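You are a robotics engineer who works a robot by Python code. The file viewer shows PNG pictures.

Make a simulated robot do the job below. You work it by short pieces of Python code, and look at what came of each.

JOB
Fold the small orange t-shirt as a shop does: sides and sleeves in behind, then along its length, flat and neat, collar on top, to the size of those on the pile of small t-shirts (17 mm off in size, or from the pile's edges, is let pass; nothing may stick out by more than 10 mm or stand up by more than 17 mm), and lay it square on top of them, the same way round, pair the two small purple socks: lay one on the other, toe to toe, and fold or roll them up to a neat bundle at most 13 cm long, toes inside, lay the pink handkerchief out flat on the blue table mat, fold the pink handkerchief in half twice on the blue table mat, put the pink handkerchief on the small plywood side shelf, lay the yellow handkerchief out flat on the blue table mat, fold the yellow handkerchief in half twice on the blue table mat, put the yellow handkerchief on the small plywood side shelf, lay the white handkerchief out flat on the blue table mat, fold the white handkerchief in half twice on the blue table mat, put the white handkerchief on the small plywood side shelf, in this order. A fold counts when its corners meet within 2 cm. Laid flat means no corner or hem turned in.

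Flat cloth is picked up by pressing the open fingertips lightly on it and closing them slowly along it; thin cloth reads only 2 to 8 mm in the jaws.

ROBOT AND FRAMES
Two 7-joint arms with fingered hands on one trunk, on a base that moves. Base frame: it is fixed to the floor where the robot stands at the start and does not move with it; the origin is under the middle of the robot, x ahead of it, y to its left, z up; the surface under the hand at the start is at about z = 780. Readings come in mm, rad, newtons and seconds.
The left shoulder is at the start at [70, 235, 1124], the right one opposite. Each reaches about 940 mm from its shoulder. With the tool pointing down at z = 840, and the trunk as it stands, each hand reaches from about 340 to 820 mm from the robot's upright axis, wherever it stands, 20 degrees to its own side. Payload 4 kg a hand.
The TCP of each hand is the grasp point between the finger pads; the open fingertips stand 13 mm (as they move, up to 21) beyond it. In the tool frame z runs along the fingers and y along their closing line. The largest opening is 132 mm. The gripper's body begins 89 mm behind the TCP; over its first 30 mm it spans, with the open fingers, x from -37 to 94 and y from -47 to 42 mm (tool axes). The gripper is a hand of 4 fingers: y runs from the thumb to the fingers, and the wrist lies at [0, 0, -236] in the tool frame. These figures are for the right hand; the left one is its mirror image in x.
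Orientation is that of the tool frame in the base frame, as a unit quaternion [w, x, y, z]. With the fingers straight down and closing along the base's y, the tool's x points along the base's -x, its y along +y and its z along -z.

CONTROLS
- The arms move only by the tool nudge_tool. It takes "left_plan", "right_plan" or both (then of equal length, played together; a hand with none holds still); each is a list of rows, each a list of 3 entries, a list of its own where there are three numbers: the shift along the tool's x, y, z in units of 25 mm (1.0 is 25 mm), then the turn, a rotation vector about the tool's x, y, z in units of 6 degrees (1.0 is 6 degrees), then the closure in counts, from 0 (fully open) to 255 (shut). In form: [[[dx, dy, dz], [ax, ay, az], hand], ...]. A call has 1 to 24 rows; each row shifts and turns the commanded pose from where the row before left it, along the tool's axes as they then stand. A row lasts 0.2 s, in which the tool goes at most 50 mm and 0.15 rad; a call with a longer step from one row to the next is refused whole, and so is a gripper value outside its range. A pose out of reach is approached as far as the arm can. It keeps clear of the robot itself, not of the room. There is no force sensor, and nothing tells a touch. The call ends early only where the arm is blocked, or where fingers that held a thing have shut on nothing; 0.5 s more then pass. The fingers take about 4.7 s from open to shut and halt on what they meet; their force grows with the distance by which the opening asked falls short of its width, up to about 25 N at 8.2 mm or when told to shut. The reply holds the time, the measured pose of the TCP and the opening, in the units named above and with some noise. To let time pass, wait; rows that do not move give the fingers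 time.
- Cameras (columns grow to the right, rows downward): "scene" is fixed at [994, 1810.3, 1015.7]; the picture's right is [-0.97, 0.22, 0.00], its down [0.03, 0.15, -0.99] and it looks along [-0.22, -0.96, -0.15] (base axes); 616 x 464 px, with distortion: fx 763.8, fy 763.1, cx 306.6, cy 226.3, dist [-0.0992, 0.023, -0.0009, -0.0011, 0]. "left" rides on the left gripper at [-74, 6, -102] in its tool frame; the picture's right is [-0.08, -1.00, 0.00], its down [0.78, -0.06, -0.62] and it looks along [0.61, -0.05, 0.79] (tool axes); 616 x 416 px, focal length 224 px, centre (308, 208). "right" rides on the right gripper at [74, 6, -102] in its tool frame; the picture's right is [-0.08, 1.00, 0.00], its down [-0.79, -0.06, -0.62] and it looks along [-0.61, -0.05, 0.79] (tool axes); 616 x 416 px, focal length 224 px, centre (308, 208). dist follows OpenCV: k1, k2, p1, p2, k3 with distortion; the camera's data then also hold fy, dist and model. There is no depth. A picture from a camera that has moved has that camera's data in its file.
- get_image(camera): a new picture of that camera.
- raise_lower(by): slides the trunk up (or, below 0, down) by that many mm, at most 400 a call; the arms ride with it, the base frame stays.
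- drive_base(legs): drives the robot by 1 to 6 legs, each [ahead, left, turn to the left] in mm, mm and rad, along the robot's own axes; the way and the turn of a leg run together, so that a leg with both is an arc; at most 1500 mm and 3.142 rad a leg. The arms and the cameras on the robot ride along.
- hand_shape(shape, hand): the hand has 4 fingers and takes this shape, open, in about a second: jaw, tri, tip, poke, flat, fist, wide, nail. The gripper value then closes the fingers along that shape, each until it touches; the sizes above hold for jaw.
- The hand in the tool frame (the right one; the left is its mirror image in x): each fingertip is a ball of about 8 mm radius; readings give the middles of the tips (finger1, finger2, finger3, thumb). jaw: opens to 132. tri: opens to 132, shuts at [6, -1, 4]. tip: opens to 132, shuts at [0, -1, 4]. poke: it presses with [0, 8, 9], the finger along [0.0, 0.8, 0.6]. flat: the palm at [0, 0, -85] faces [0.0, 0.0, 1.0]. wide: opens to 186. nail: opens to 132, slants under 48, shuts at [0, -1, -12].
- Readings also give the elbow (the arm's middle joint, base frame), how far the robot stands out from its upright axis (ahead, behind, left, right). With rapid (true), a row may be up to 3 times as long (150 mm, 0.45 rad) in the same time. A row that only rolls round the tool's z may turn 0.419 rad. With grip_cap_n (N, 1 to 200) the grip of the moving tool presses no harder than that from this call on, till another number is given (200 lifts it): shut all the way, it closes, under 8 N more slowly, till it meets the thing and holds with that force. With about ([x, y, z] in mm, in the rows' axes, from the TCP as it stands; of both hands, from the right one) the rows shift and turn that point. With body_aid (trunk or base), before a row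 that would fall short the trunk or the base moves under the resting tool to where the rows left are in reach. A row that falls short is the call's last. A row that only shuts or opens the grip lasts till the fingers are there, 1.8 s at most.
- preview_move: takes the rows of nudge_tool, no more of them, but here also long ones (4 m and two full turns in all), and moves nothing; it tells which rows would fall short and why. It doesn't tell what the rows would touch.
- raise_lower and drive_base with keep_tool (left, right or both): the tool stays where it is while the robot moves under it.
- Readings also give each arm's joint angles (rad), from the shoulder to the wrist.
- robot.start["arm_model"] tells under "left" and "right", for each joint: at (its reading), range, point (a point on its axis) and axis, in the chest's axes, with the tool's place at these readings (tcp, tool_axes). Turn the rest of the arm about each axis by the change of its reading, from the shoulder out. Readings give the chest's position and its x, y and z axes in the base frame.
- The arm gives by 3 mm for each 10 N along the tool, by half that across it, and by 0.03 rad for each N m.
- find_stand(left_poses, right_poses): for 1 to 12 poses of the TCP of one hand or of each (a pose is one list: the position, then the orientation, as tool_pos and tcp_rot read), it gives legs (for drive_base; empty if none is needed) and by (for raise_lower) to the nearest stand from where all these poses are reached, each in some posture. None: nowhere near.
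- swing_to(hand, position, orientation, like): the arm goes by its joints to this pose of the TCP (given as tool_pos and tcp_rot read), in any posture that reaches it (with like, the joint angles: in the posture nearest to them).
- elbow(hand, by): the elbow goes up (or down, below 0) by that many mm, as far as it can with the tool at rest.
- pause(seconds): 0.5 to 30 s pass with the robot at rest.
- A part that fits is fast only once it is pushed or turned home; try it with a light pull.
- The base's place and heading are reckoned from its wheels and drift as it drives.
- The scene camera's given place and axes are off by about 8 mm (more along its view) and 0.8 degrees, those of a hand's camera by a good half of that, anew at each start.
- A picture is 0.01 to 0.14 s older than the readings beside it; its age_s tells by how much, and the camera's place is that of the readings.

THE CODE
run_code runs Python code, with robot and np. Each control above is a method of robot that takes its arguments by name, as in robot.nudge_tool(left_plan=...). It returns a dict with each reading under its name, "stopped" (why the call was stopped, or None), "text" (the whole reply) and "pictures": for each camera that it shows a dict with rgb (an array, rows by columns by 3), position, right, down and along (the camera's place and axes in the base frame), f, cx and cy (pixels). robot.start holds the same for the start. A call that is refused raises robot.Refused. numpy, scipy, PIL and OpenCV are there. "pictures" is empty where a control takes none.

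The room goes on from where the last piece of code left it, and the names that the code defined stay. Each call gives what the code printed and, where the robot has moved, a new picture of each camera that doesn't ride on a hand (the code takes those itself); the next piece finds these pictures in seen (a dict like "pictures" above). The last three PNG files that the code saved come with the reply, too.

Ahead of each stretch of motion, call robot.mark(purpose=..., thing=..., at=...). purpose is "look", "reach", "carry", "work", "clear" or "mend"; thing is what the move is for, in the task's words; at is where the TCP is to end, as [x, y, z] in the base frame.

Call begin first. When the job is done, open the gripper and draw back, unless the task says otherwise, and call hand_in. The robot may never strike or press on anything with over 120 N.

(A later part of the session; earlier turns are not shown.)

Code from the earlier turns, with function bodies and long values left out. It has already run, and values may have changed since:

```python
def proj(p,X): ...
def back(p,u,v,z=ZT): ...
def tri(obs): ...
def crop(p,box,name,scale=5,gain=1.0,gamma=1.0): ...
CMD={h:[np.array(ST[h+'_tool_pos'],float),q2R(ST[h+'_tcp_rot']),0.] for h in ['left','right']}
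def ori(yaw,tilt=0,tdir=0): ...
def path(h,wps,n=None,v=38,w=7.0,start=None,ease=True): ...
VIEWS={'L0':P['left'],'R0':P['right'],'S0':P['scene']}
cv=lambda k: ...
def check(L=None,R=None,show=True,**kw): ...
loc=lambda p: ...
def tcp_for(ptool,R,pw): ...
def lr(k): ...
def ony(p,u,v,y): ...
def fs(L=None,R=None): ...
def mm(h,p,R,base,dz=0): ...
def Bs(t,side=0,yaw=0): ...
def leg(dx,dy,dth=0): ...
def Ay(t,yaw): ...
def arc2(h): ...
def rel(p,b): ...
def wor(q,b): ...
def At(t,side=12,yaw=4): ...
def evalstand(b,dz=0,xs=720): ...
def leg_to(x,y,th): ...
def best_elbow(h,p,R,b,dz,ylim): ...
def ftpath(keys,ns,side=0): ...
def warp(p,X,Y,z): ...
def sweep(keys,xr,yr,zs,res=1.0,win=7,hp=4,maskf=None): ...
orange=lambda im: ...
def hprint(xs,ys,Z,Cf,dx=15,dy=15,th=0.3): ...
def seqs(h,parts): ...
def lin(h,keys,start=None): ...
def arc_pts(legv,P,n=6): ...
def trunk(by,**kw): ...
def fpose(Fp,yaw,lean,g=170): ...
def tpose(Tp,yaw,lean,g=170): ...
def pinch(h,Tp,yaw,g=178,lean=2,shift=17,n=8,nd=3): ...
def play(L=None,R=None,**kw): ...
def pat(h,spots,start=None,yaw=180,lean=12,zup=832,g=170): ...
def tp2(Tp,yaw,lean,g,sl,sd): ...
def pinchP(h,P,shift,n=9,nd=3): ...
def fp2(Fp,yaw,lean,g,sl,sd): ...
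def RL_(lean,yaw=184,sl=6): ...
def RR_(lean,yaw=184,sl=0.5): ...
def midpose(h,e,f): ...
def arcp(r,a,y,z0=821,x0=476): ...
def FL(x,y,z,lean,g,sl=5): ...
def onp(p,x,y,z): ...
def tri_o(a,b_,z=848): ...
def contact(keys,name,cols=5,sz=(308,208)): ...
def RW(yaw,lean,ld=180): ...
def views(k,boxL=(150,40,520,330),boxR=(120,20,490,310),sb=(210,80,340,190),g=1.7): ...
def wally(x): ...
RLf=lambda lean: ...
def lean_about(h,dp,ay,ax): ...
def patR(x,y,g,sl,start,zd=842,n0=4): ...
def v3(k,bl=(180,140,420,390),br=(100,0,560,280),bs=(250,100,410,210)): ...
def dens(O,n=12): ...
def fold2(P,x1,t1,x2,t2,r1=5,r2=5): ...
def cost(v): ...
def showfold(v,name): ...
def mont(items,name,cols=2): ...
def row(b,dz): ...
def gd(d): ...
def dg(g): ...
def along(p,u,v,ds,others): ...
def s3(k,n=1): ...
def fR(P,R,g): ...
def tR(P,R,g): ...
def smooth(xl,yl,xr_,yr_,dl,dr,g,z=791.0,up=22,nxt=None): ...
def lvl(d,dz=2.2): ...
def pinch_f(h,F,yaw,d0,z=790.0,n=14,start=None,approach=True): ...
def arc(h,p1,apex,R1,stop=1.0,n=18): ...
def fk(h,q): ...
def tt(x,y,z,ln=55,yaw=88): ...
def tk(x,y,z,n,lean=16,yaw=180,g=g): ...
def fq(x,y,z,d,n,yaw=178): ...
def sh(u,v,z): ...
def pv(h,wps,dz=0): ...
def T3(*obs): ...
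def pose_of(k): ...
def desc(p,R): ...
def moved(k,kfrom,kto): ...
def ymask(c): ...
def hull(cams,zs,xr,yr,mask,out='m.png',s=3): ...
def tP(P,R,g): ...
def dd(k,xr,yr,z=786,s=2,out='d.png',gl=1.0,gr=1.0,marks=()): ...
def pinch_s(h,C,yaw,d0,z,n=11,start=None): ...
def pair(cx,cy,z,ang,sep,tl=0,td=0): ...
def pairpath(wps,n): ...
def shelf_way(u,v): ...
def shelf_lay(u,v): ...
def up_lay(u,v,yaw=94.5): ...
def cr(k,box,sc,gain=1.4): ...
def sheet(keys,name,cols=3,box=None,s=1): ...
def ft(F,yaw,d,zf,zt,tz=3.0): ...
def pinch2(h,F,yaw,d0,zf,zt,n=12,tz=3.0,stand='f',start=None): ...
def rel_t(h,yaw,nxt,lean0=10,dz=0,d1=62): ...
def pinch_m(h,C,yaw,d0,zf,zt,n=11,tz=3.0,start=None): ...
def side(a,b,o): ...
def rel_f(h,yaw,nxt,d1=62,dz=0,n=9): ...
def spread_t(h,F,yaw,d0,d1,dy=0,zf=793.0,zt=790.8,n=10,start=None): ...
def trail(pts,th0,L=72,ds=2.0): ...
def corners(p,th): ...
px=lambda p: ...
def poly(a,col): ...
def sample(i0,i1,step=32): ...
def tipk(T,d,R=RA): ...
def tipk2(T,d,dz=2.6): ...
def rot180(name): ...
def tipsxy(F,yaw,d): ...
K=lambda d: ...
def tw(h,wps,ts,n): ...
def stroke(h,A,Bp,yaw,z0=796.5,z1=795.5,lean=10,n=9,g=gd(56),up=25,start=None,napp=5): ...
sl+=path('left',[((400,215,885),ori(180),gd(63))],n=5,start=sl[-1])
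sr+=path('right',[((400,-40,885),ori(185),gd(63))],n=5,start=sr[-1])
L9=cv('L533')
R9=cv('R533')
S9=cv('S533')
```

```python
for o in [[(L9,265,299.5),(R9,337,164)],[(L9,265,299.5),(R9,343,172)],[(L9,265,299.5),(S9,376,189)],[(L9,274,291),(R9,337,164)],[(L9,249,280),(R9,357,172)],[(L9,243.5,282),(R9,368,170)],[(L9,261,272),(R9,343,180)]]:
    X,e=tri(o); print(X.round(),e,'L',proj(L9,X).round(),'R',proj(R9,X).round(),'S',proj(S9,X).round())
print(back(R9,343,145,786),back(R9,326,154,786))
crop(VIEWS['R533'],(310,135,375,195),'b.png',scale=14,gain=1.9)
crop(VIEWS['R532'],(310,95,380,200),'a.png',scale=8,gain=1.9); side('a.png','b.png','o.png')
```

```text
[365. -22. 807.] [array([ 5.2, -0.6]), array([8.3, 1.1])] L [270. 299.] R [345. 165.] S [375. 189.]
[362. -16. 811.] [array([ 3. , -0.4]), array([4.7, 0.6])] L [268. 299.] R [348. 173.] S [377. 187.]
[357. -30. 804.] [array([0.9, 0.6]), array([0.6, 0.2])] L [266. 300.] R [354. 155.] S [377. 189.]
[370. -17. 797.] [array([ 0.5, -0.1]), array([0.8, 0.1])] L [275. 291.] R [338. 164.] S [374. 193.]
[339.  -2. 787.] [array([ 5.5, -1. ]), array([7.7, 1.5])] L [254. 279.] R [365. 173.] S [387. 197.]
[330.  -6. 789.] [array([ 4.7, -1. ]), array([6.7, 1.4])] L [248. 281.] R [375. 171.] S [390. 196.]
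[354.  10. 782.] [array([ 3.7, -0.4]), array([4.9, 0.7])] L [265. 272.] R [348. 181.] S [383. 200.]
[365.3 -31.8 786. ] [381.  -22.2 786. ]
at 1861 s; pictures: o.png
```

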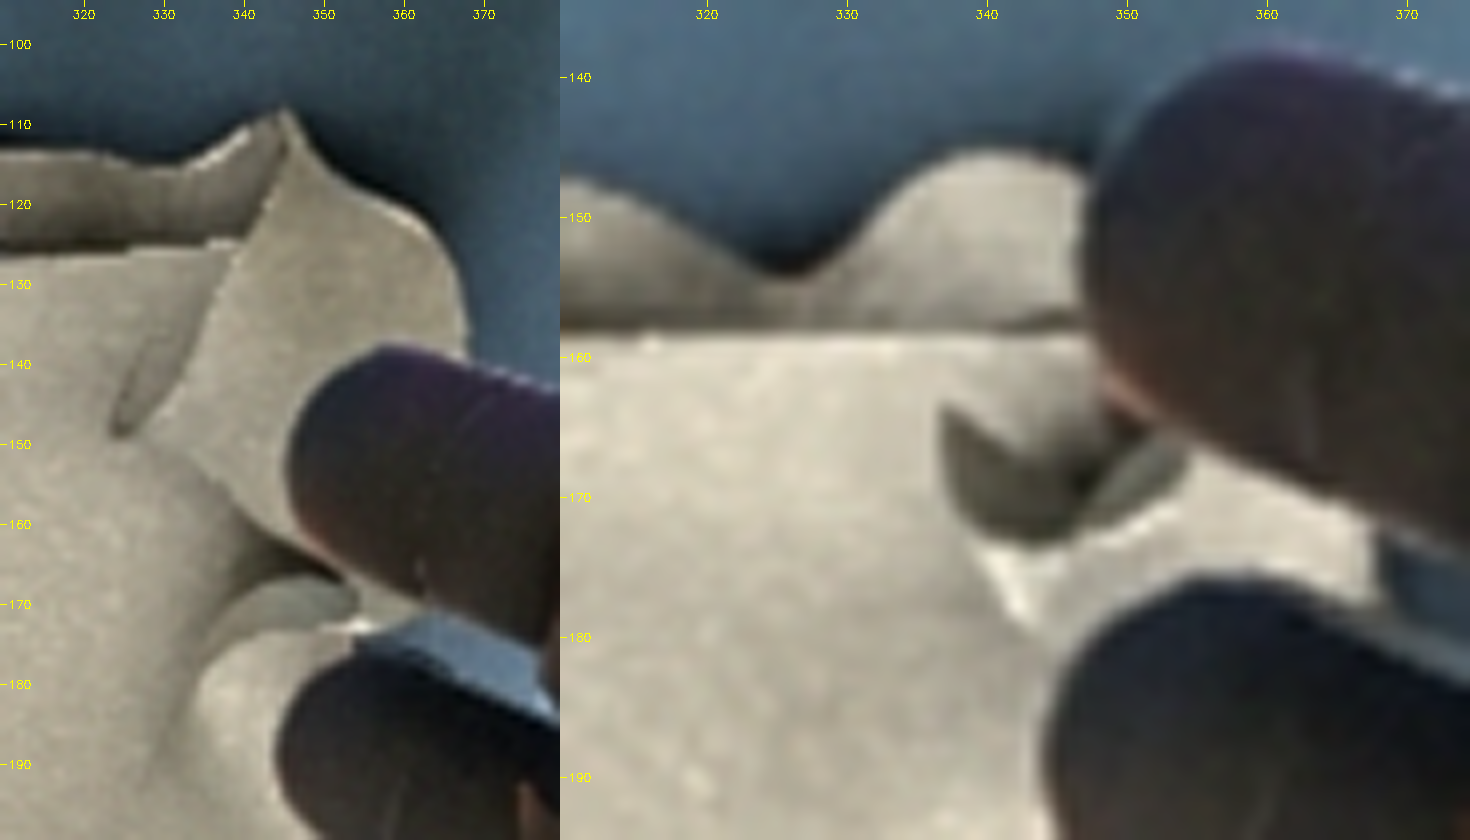

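```python
robot.mark(purpose='work',thing='white handkerchief',at=[343,174,797])
def roll_f(h,T,yaw,d0,d1,zf=794.3,zt=790.6,n=12,zf1=None,napp=5,start=None):
    e=np.array([np.cos(np.radians(yaw)),np.sin(np.radians(yaw))]); T=np.array(T,float); zf1=zf1 or zf
    K=lambda d,z,up=0: ft(T+e*d,yaw,d,z+up,zt+up,3.3)
    a=K(d0,zf,22); s=path(h,[a],n=napp,start=start)
    keys=[K(d0,zf,7)+(1,),K(d0,zf)+(2,)]+[K(d0+(d1-d0)*i/n,zf+(zf1-zf)*i/n)+(1,) for i in range(1,n+1)]
    keys+=[keys[-1][:3]+(1,),K(d1,zf1,22)+(2,)]
    return s+lin(h,keys,start=a)
sl=roll_f('left',(402,174),180,56,114,zf=794.6,zf1=794.0)
sr=roll_f('right',(401,44),180,56,108,zf=794.6,zf1=794.0)
sl+=path('left',[((395,200,880),ori(180),gd(75))],n=6,start=sl[-1]); sr+=path('right',[((345,-8,872),ori(180),gd(75))],n=6,start=sr[-1])
play(L=sl,R=sr,quiet=True)
s3('534',3); lr('534'); dd('534',(260,630),(-90,290),z=786,s=2,gl=1.3,gr=1.3)
```

```text
at 1868 s; pictures: scene, lr.png, d.png
```

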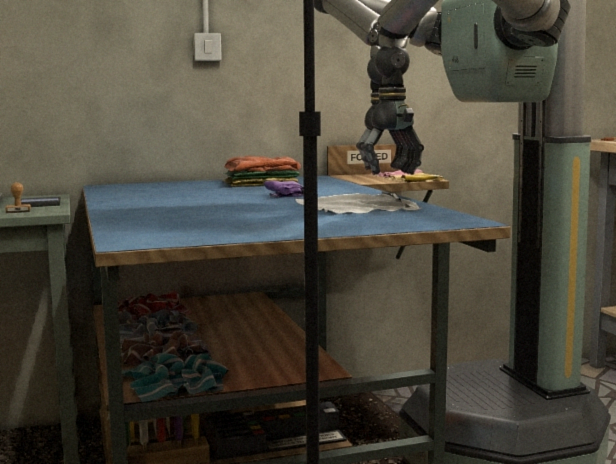

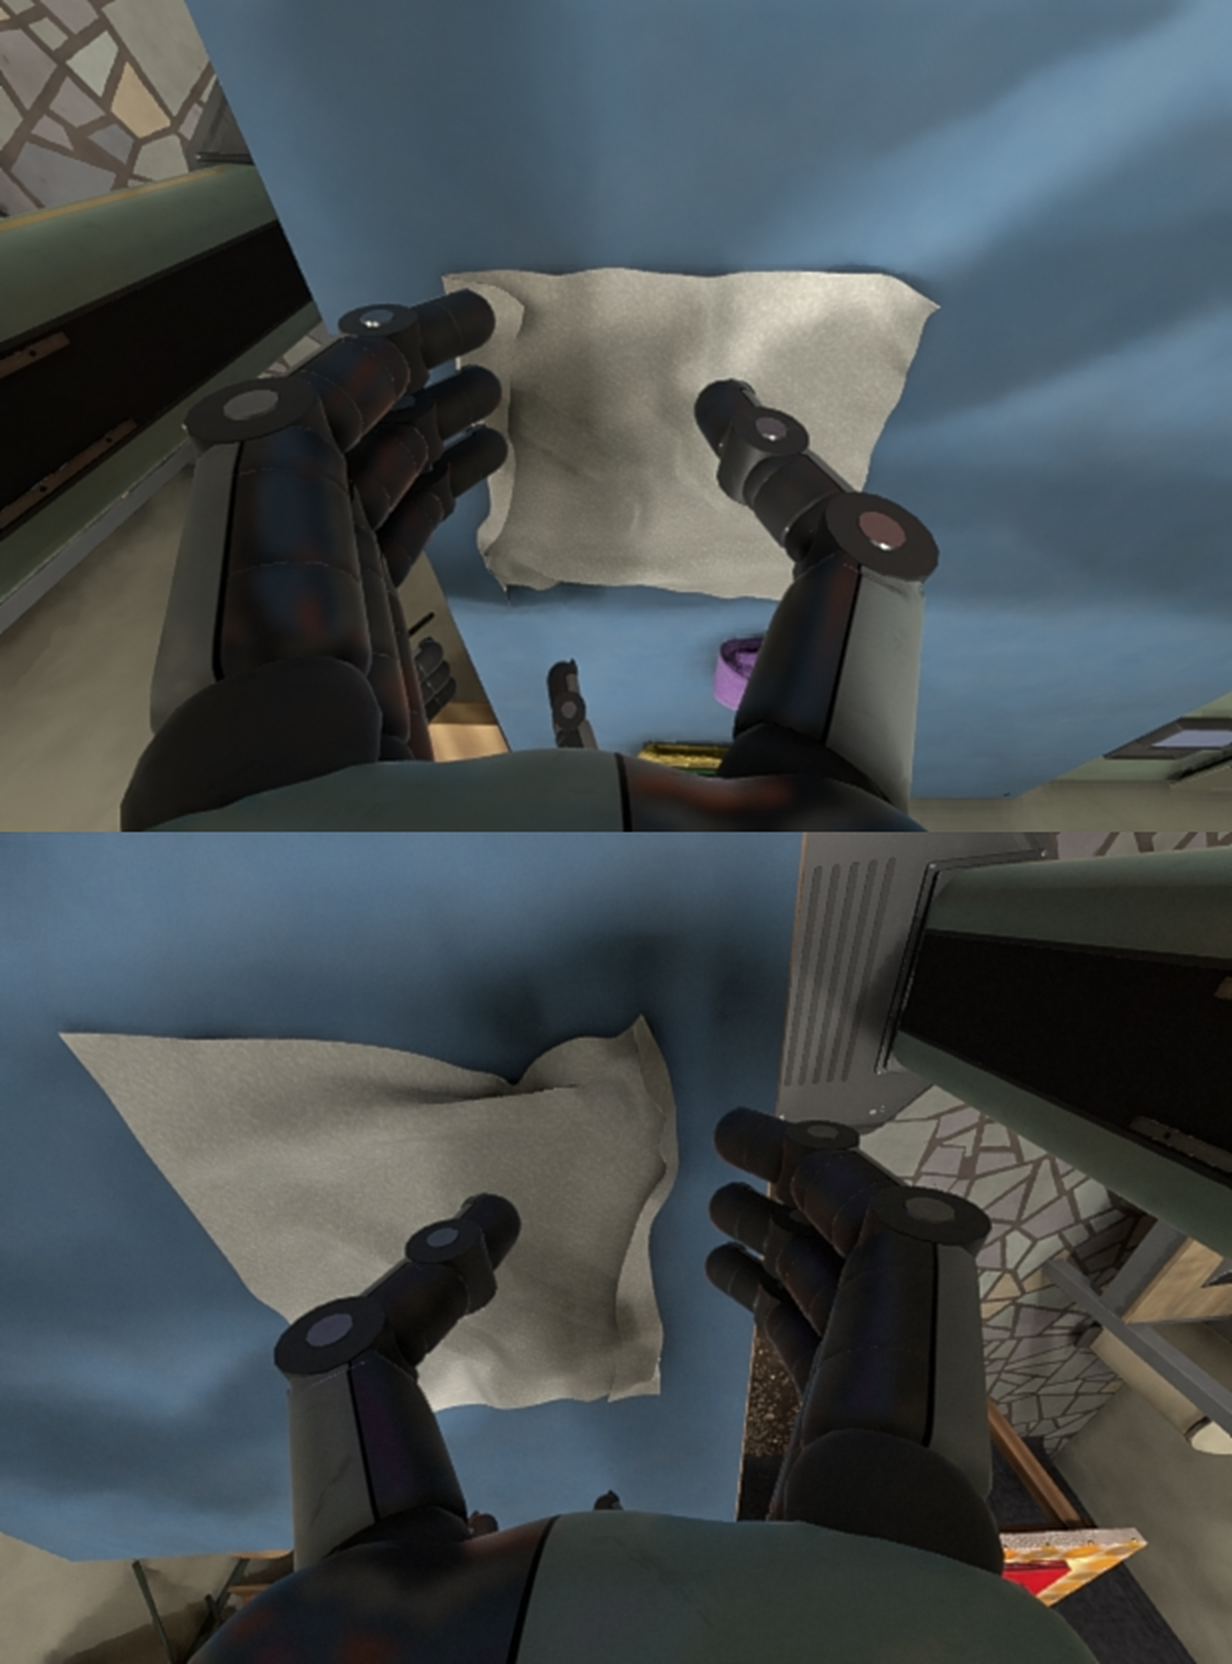

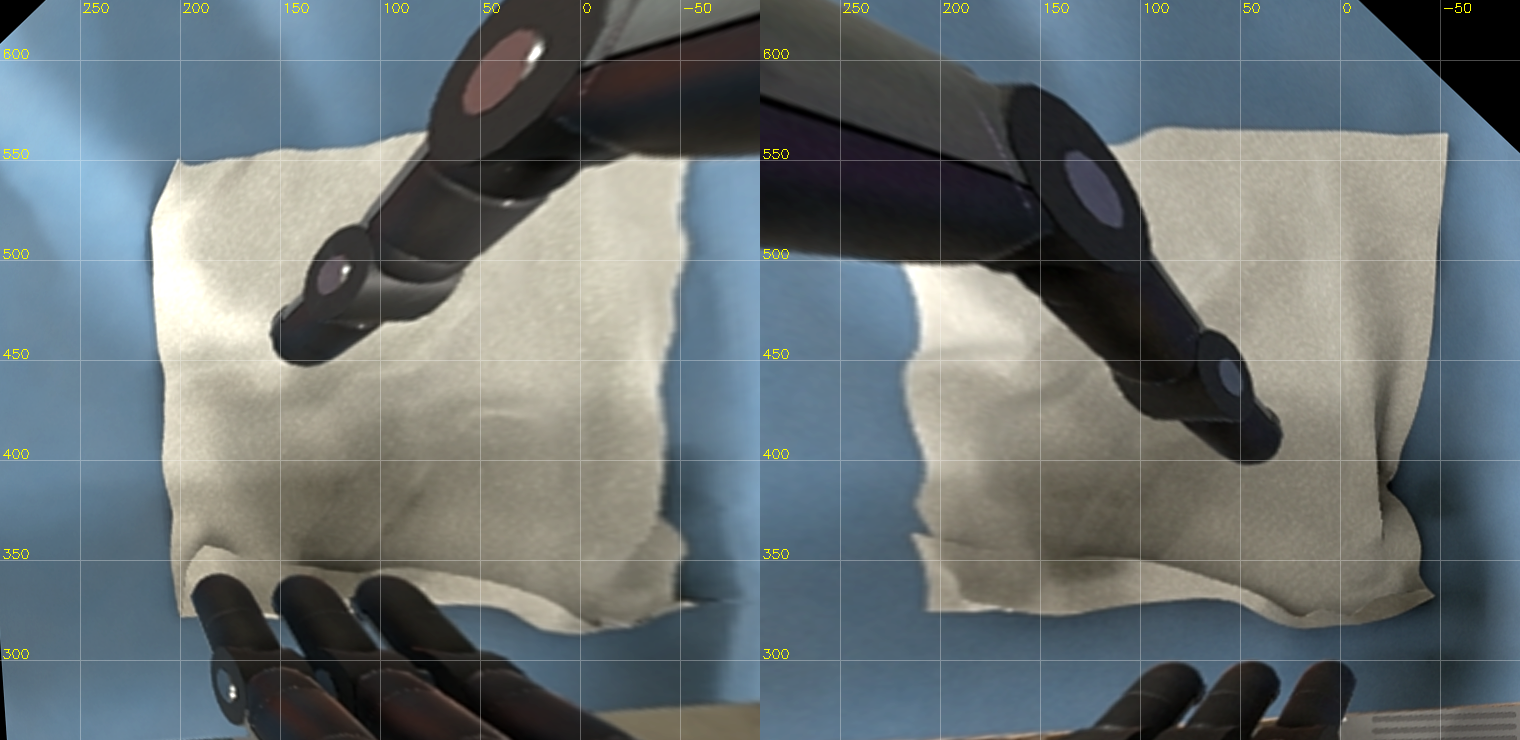

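```python
crop(VIEWS['S534'],(340,175,440,225),'s.png',scale=12,gain=1.5)
crop(VIEWS['L534'],(205,120,300,310),'a.png',scale=6,gain=1.6)
crop(VIEWS['R534'],(235,80,360,295),'b.png',scale=5,gain=1.7); side('a.png','b.png','o.png')
L9=cv('L534');R9=cv('R534');S9=cv('S534')
for a,b in [((262,153),(304,285)),((222,137),(330,281)),((254,302),(321,91))]:
    X,e=tri([(L9,*a),(R9,*b)]); print(a,b,X.round(),e,proj(S9,X).round())
```

```text
(262, 153) (304, 285) [361. 194. 800.] [array([0.4, 0.1]), array([0.2, 0. ])] [407. 202.]
(222, 137) (330, 281) [324. 202. 790.] [array([-0.3, -0. ]), array([-0.1, -0. ])] [423. 206.]
(254, 302) (321, 91) [333. -50. 801.] [array([-0.7, -0. ]), array([-1.5, -0.2])] [383. 189.]
at 1868 s; pictures: s.png, o.png
```

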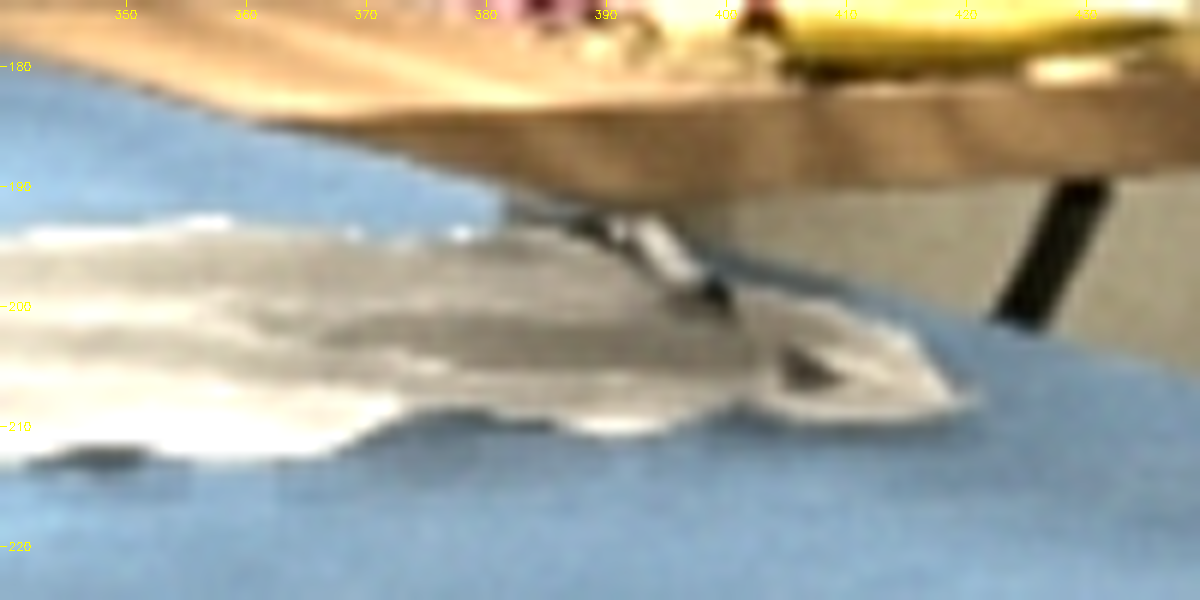

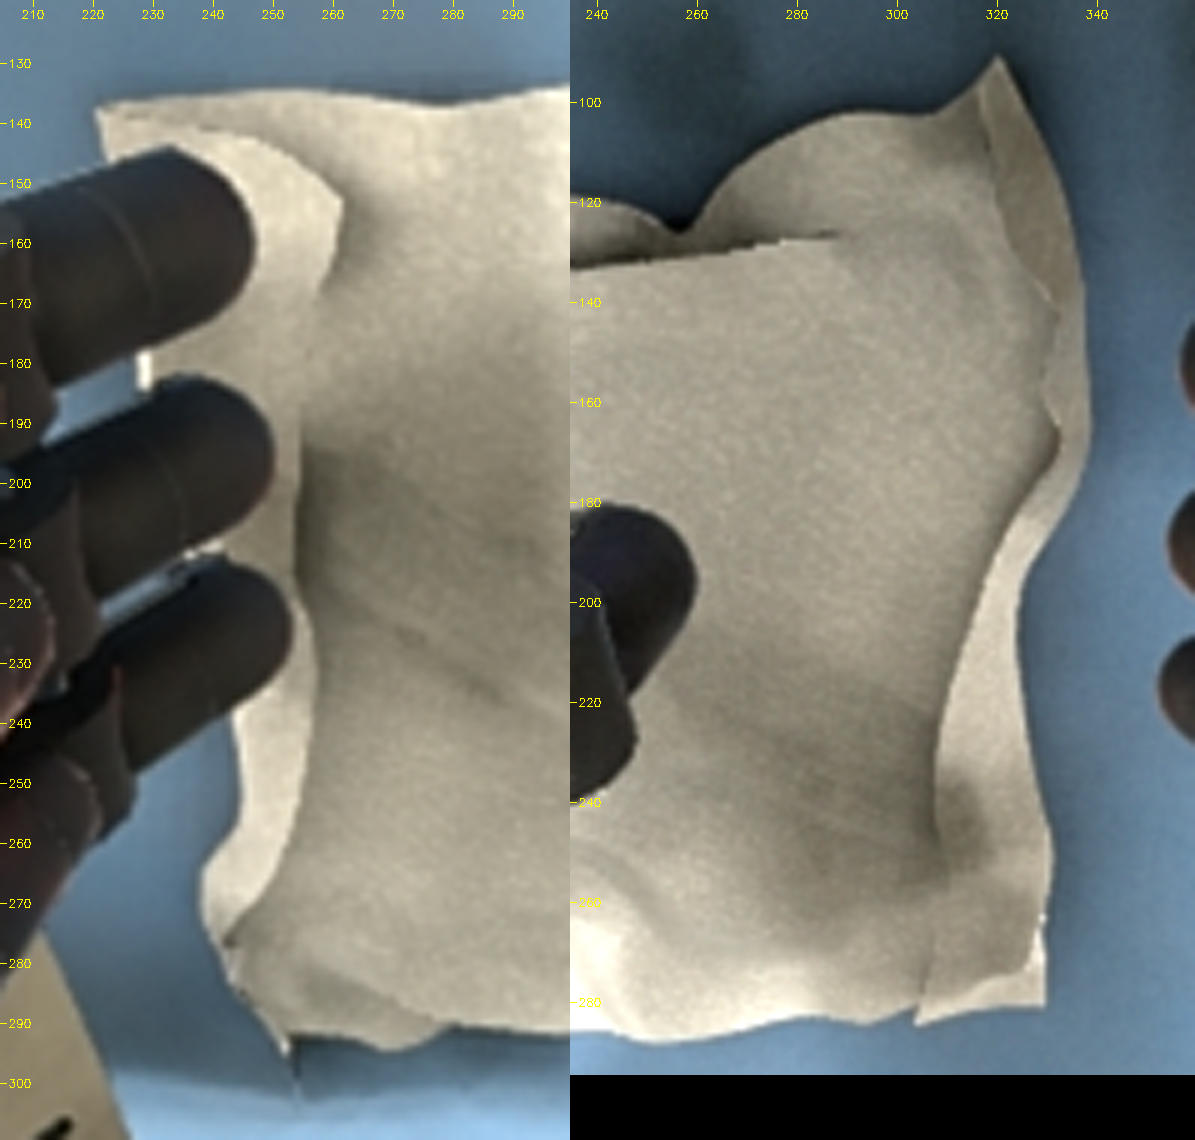

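```python
robot.mark(purpose='work',thing='white handkerchief',at=[262,197,808])
g=gd(70)
TL=[(390,186,812),(388,186,795),(354,188,795),(336,190,803),(319,192,808),(302,195,801),(294,197,795.5)]
TR=[(366,-12,815),(362,-14,801),(346,-18,799),(332,-22,803),(316,-27,806),(302,-32,800),(294,-36,795)]
ns=[0,2,4,2,2,2,2]
def thumbpath(h,T,ns,yaw,lean,g,napp=6,up=28):
    a=tpose(T[0],yaw,lean,g); s=path(h,[a],n=napp)
    keys=[tpose(t,yaw,lean,g)+(n,) for t,n in zip(T[1:],ns[1:])]
    keys+=[keys[-1][:3]+(1,),tpose(np.array(T[-1])+[-2,0,up],yaw,lean,g)+(3,)]
    return s+lin(h,keys,start=a)
sl=thumbpath('left',TL,ns,180,12,g); sr=thumbpath('right',TR,ns,188,12,g)
print(len(sl),check(L=sl[:24],R=sr[:24],show=False))
```

```text
24 True
at 1868 s; pictures: scene
```

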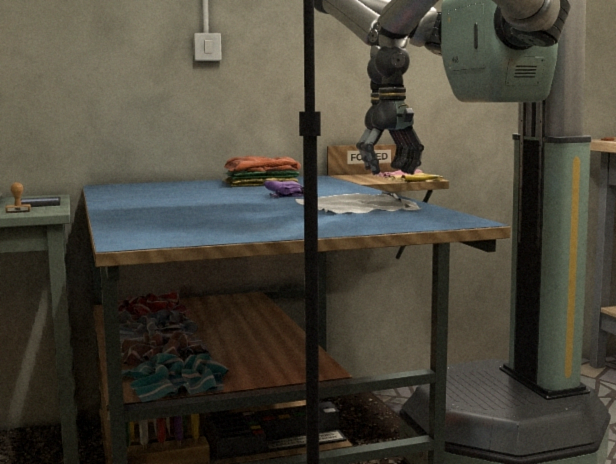

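```python
play(L=sl[:21],R=sr[:21],quiet=True)
s3('535',2); lr('535'); dd('535',(240,610),(-90,290),z=786,s=2,gl=1.3,gr=1.3)
```

```text
at 1873 s; pictures: scene, lr.png, d.png
```

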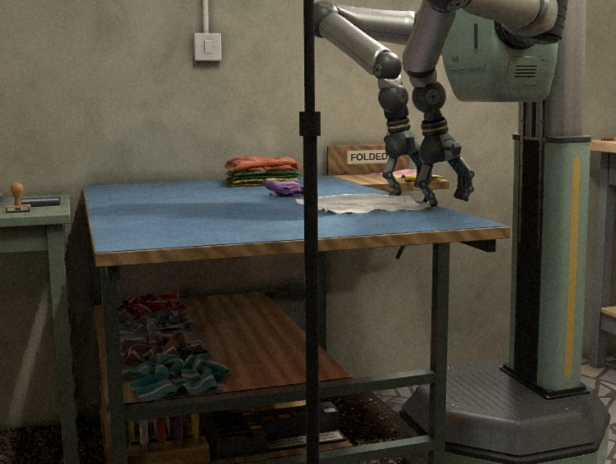

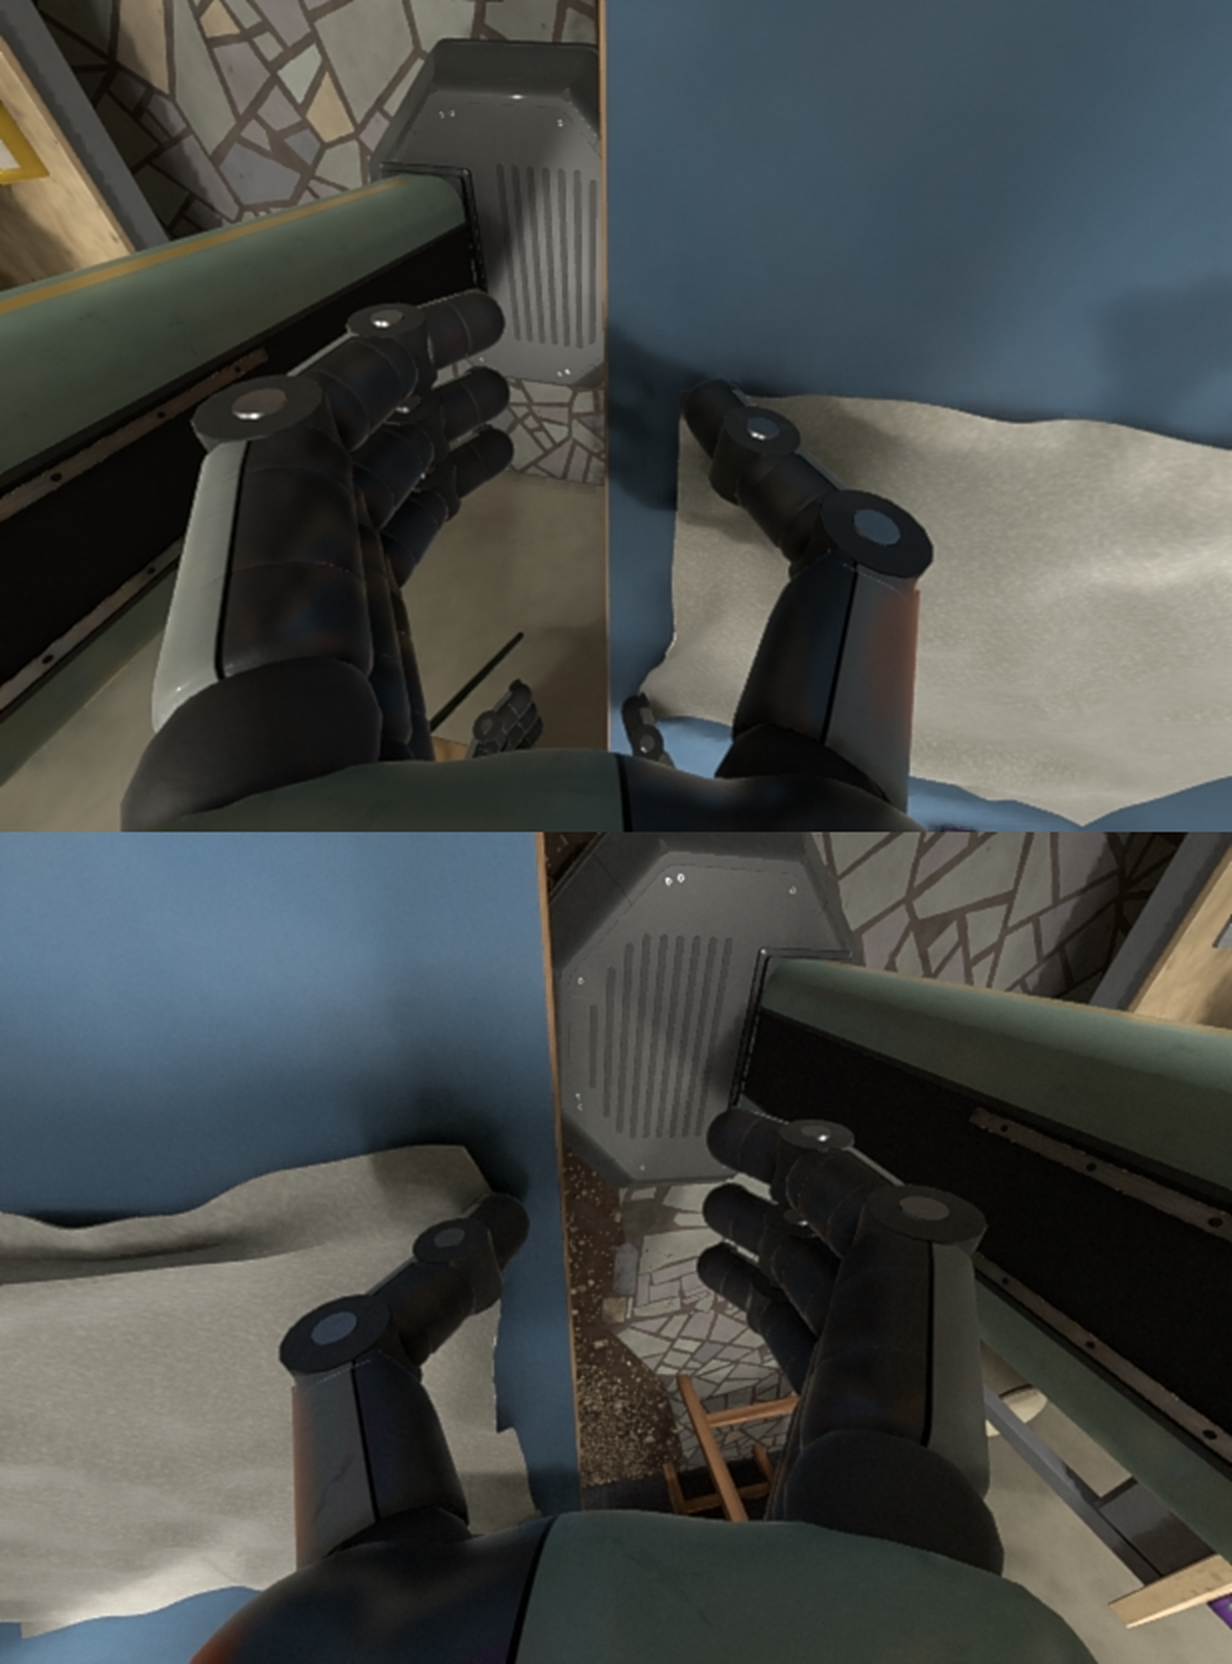

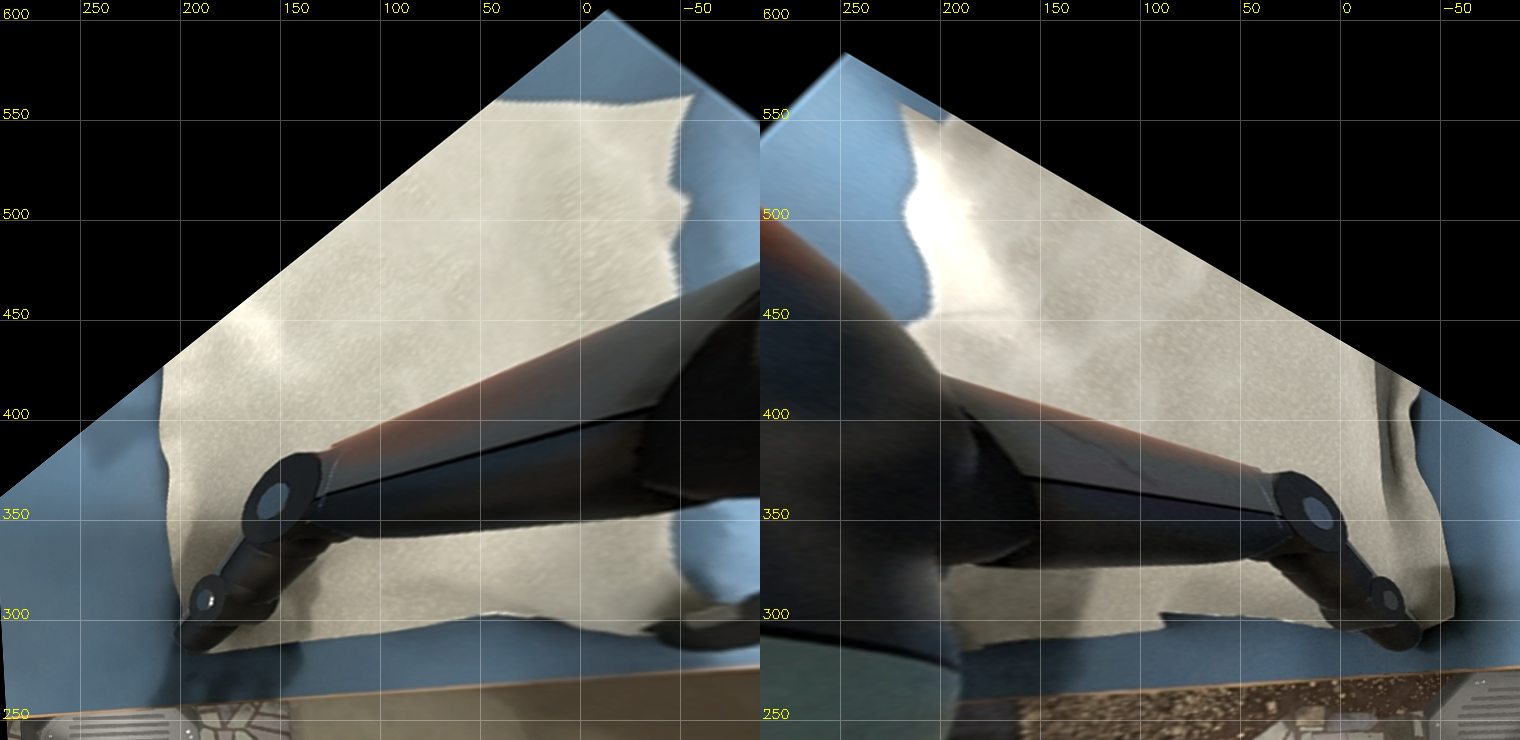

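```python
robot.mark(purpose='clear',thing='white handkerchief',at=[410,210,900])
PL,RL,_=CMD['left']; PR,RR,_=CMD['right']
sl=path('left',[(PL+[-2,0,30],RL,g),((400,205,905),ori(180),gd(66))],n=10)
sr=path('right',[(PR+[-2,0,30],RR,g),((400,-45,905),ori(180),gd(66))],n=10)
play(L=sl,R=sr,quiet=True)
s3('536',3); lr('536'); dd('536',(250,610),(-90,270),z=786,s=2,gl=1.3,gr=1.3); crop(VIEWS['S536'],(280,175,450,230),'s.png',scale=8,gain=1.3)
```

```text
at 1876 s; pictures: scene, lr.png, d.png, s.png
```

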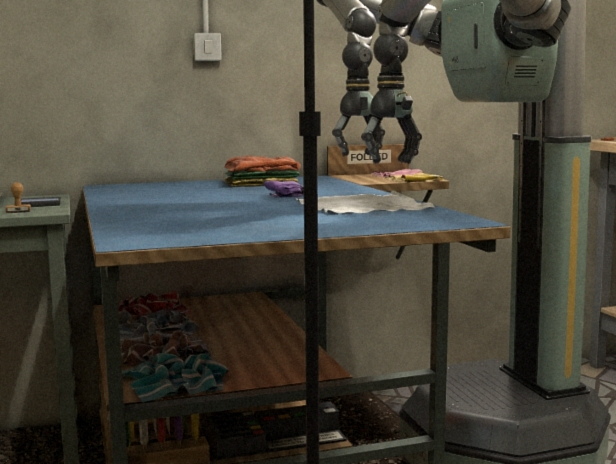

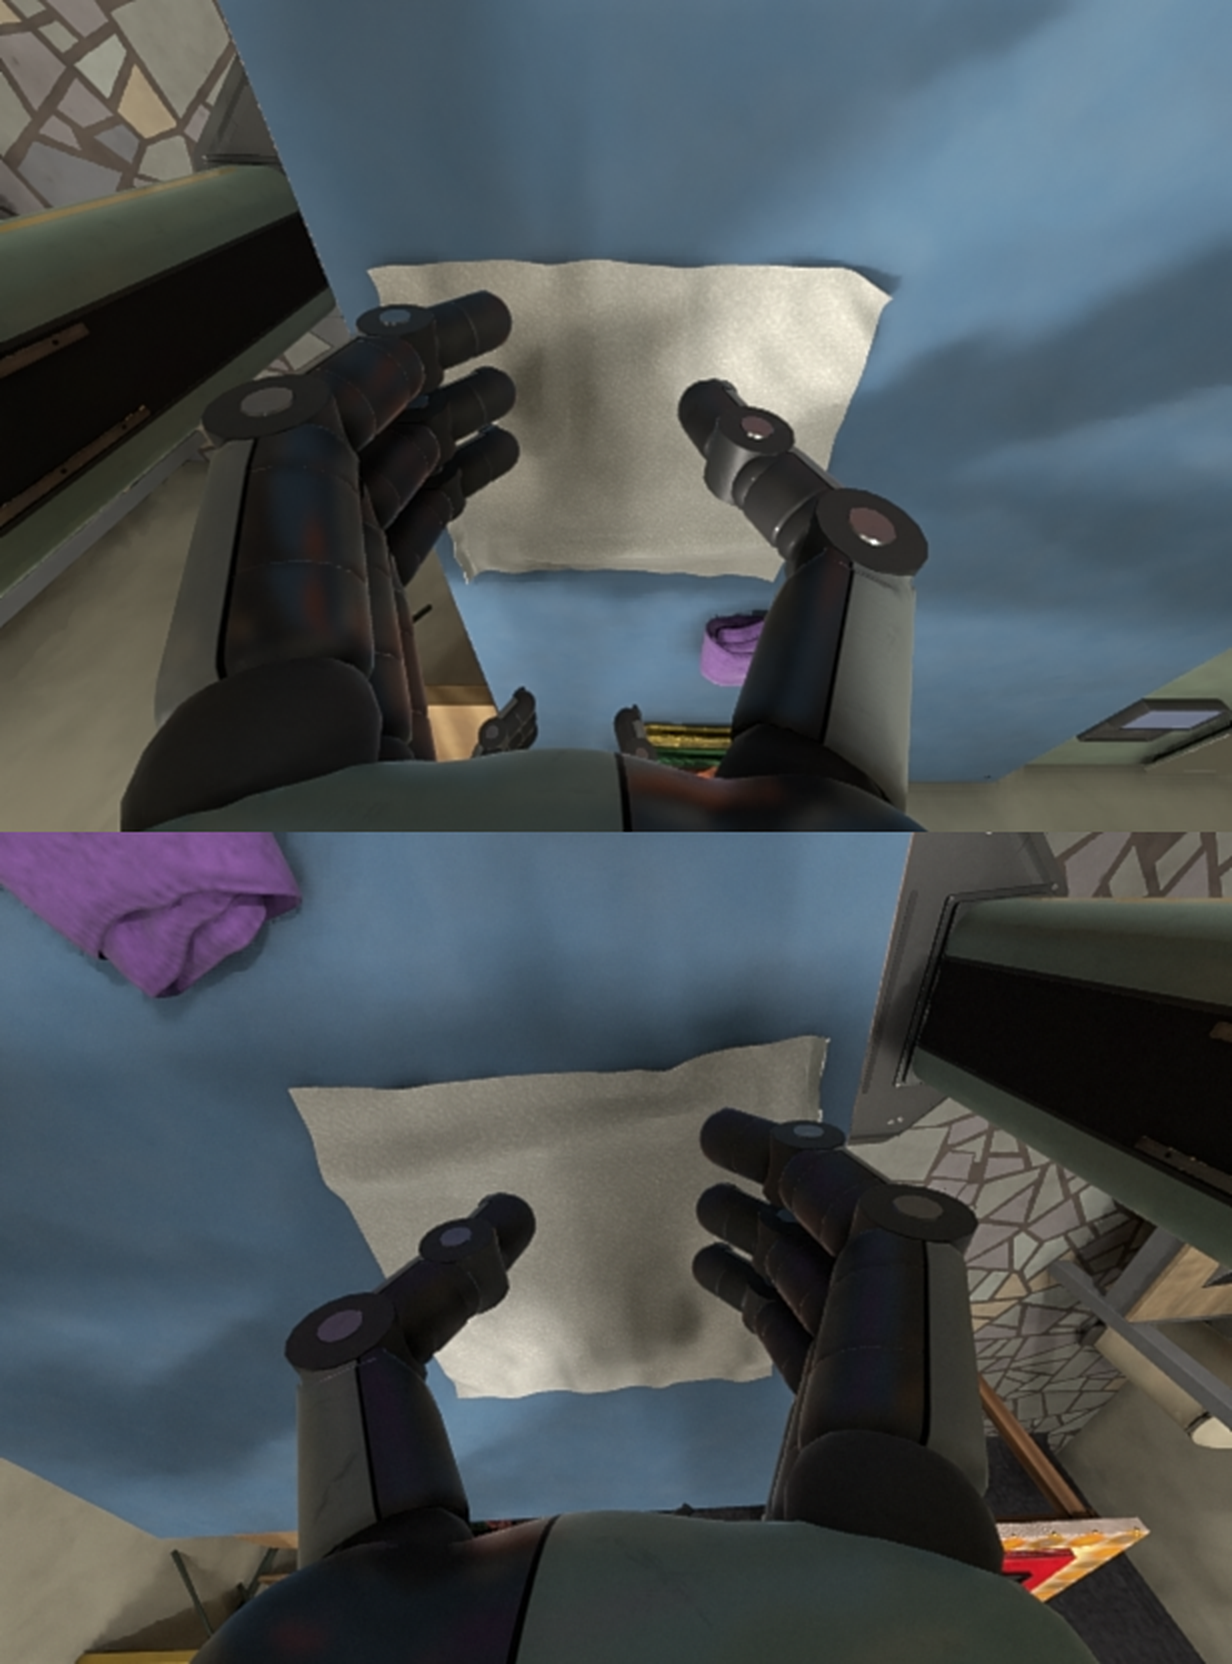

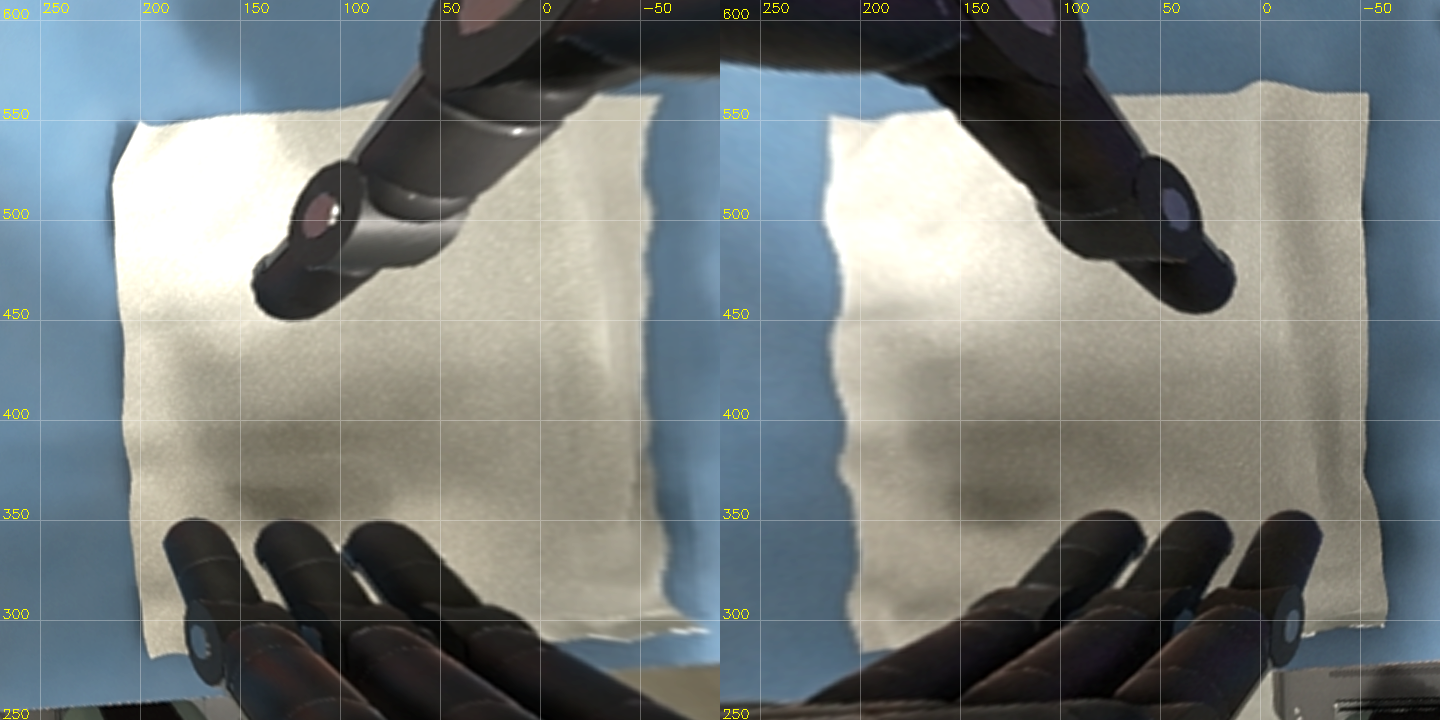

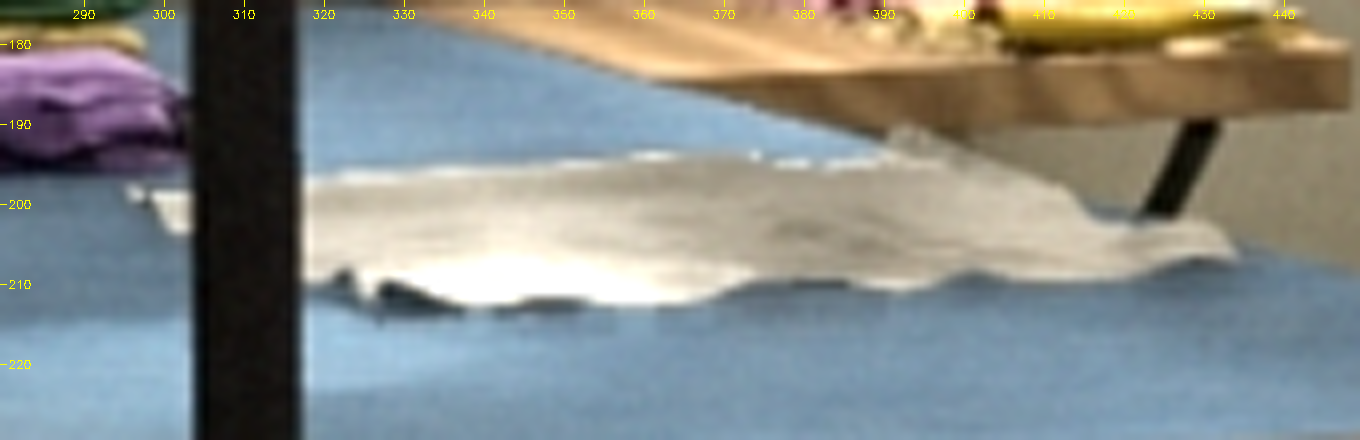

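```python
s3('536',6)
crop(VIEWS['R536'],(380,90,435,165),'b.png',scale=12,gain=1.9)
crop(VIEWS['L536'],(205,245,265,305),'a.png',scale=15,gain=1.7); side('a.png','b.png','o.png')
crop(VIEWS['S536'],(380,180,440,215),'s.png',scale=20,gain=1.4)
L9=cv('L536');R9=cv('R536');S9=cv('S536')
for a,b in [((233.5,292),(414.5,103)),((236,286),(411,103)),((446,149),(229,283)),((184,135),(386,272)),((387,291),(144,128))]:
    X,e=tri([(L9,*a),(R9,*b)]); print(a,b,X.round(),e,proj(S9,X).round())
```

```text
(233.5, 292) (414.5, 103) [301. -65. 798.] [array([ 0.2, -0.1]), array([0.5, 0. ])] [393. 190.]
(236, 286) (411, 103) [302. -63. 789.] [array([-0.6,  0.2]), array([-1.1, -0.1])] [393. 193.]
(446, 149) (229, 283) [545. 203. 795.] [array([0.8, 0.2]), array([ 0.4, -0.2])] [330. 208.]
(184, 135) (386, 272) [284. 196. 790.] [array([ 0.2, -0. ]), array([0.1, 0. ])] [438. 205.]
(387, 291) (144, 128) [561. -55. 790.] [array([-0.3, -0.2]), array([-0.6,  0.1])] [297. 197.]
at 1876 s; pictures: o.png, s.png
```

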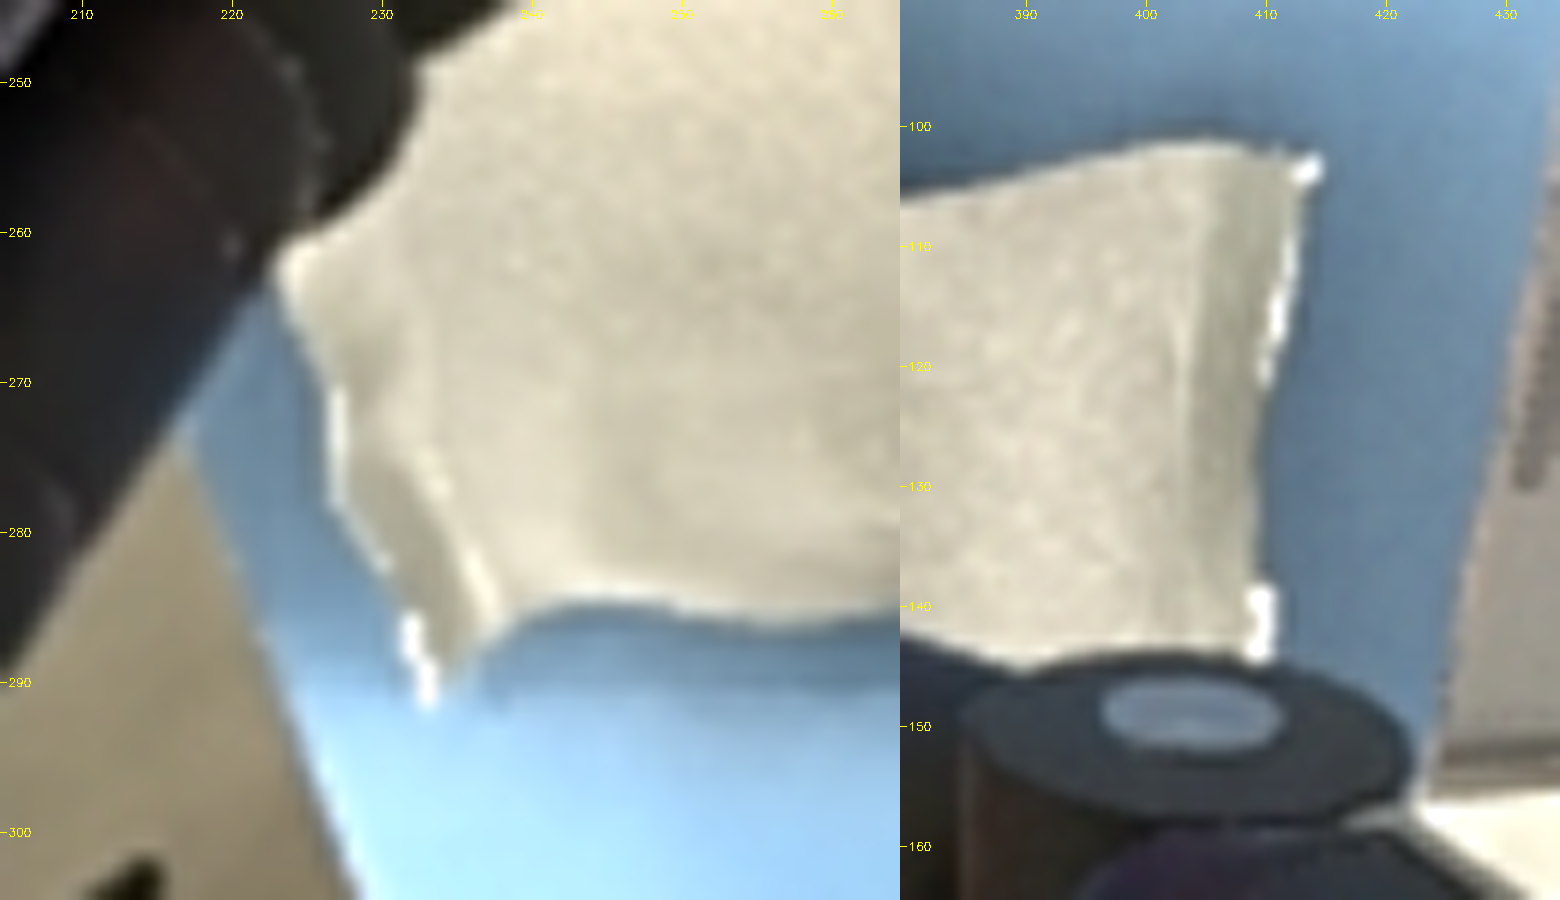

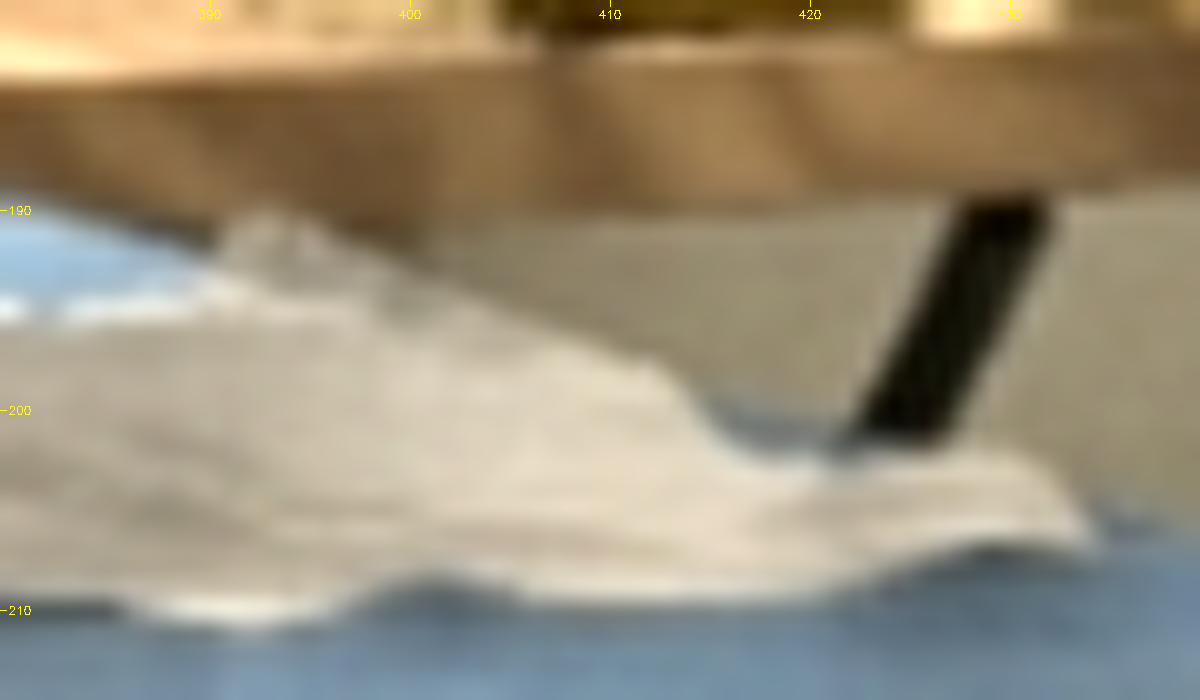

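```python
robot.mark(purpose='work',thing='white handkerchief',at=[322,-38,798])
g=gd(50); Kp=lambda x,y,z: fpose((x,y,z),182,6,g)
a=Kp(316,38,816); sr=path('right',[a],n=7)
keys=[Kp(311,38,804)+(1,),Kp(300,38,794)+(2,),Kp(298,38,790.3)+(1,),Kp(298,38,790.3)+(3,),Kp(300,36,806)+(1,),Kp(312,-10,816)+(2,),Kp(314,-36,812)+(1,),Kp(311,-38,804)+(1,),Kp(301,-38,794)+(2,),Kp(299,-38,790.3)+(1,),Kp(299,-38,790.3)+(3,),Kp(300,-38,812)+(2,)]
sr+=lin('right',keys,start=a)
sr+=path('right',[((385,-30,880),ori(181),gd(64))],n=6,start=sr[-1])
play(R=sr,quiet=True)
s3('537',4); crop(VIEWS['R537'],(350,70,470,200),'b.png',scale=7,gain=1.9)
crop(VIEWS['L537'],(205,245,265,305),'a.png',scale=15,gain=1.7); side('a.png','b.png','o.png')
crop(VIEWS['S537'],(380,180,440,215),'s.png',scale=20,gain=1.4)
```

```text
at 1883 s; pictures: scene, o.png, s.png
```

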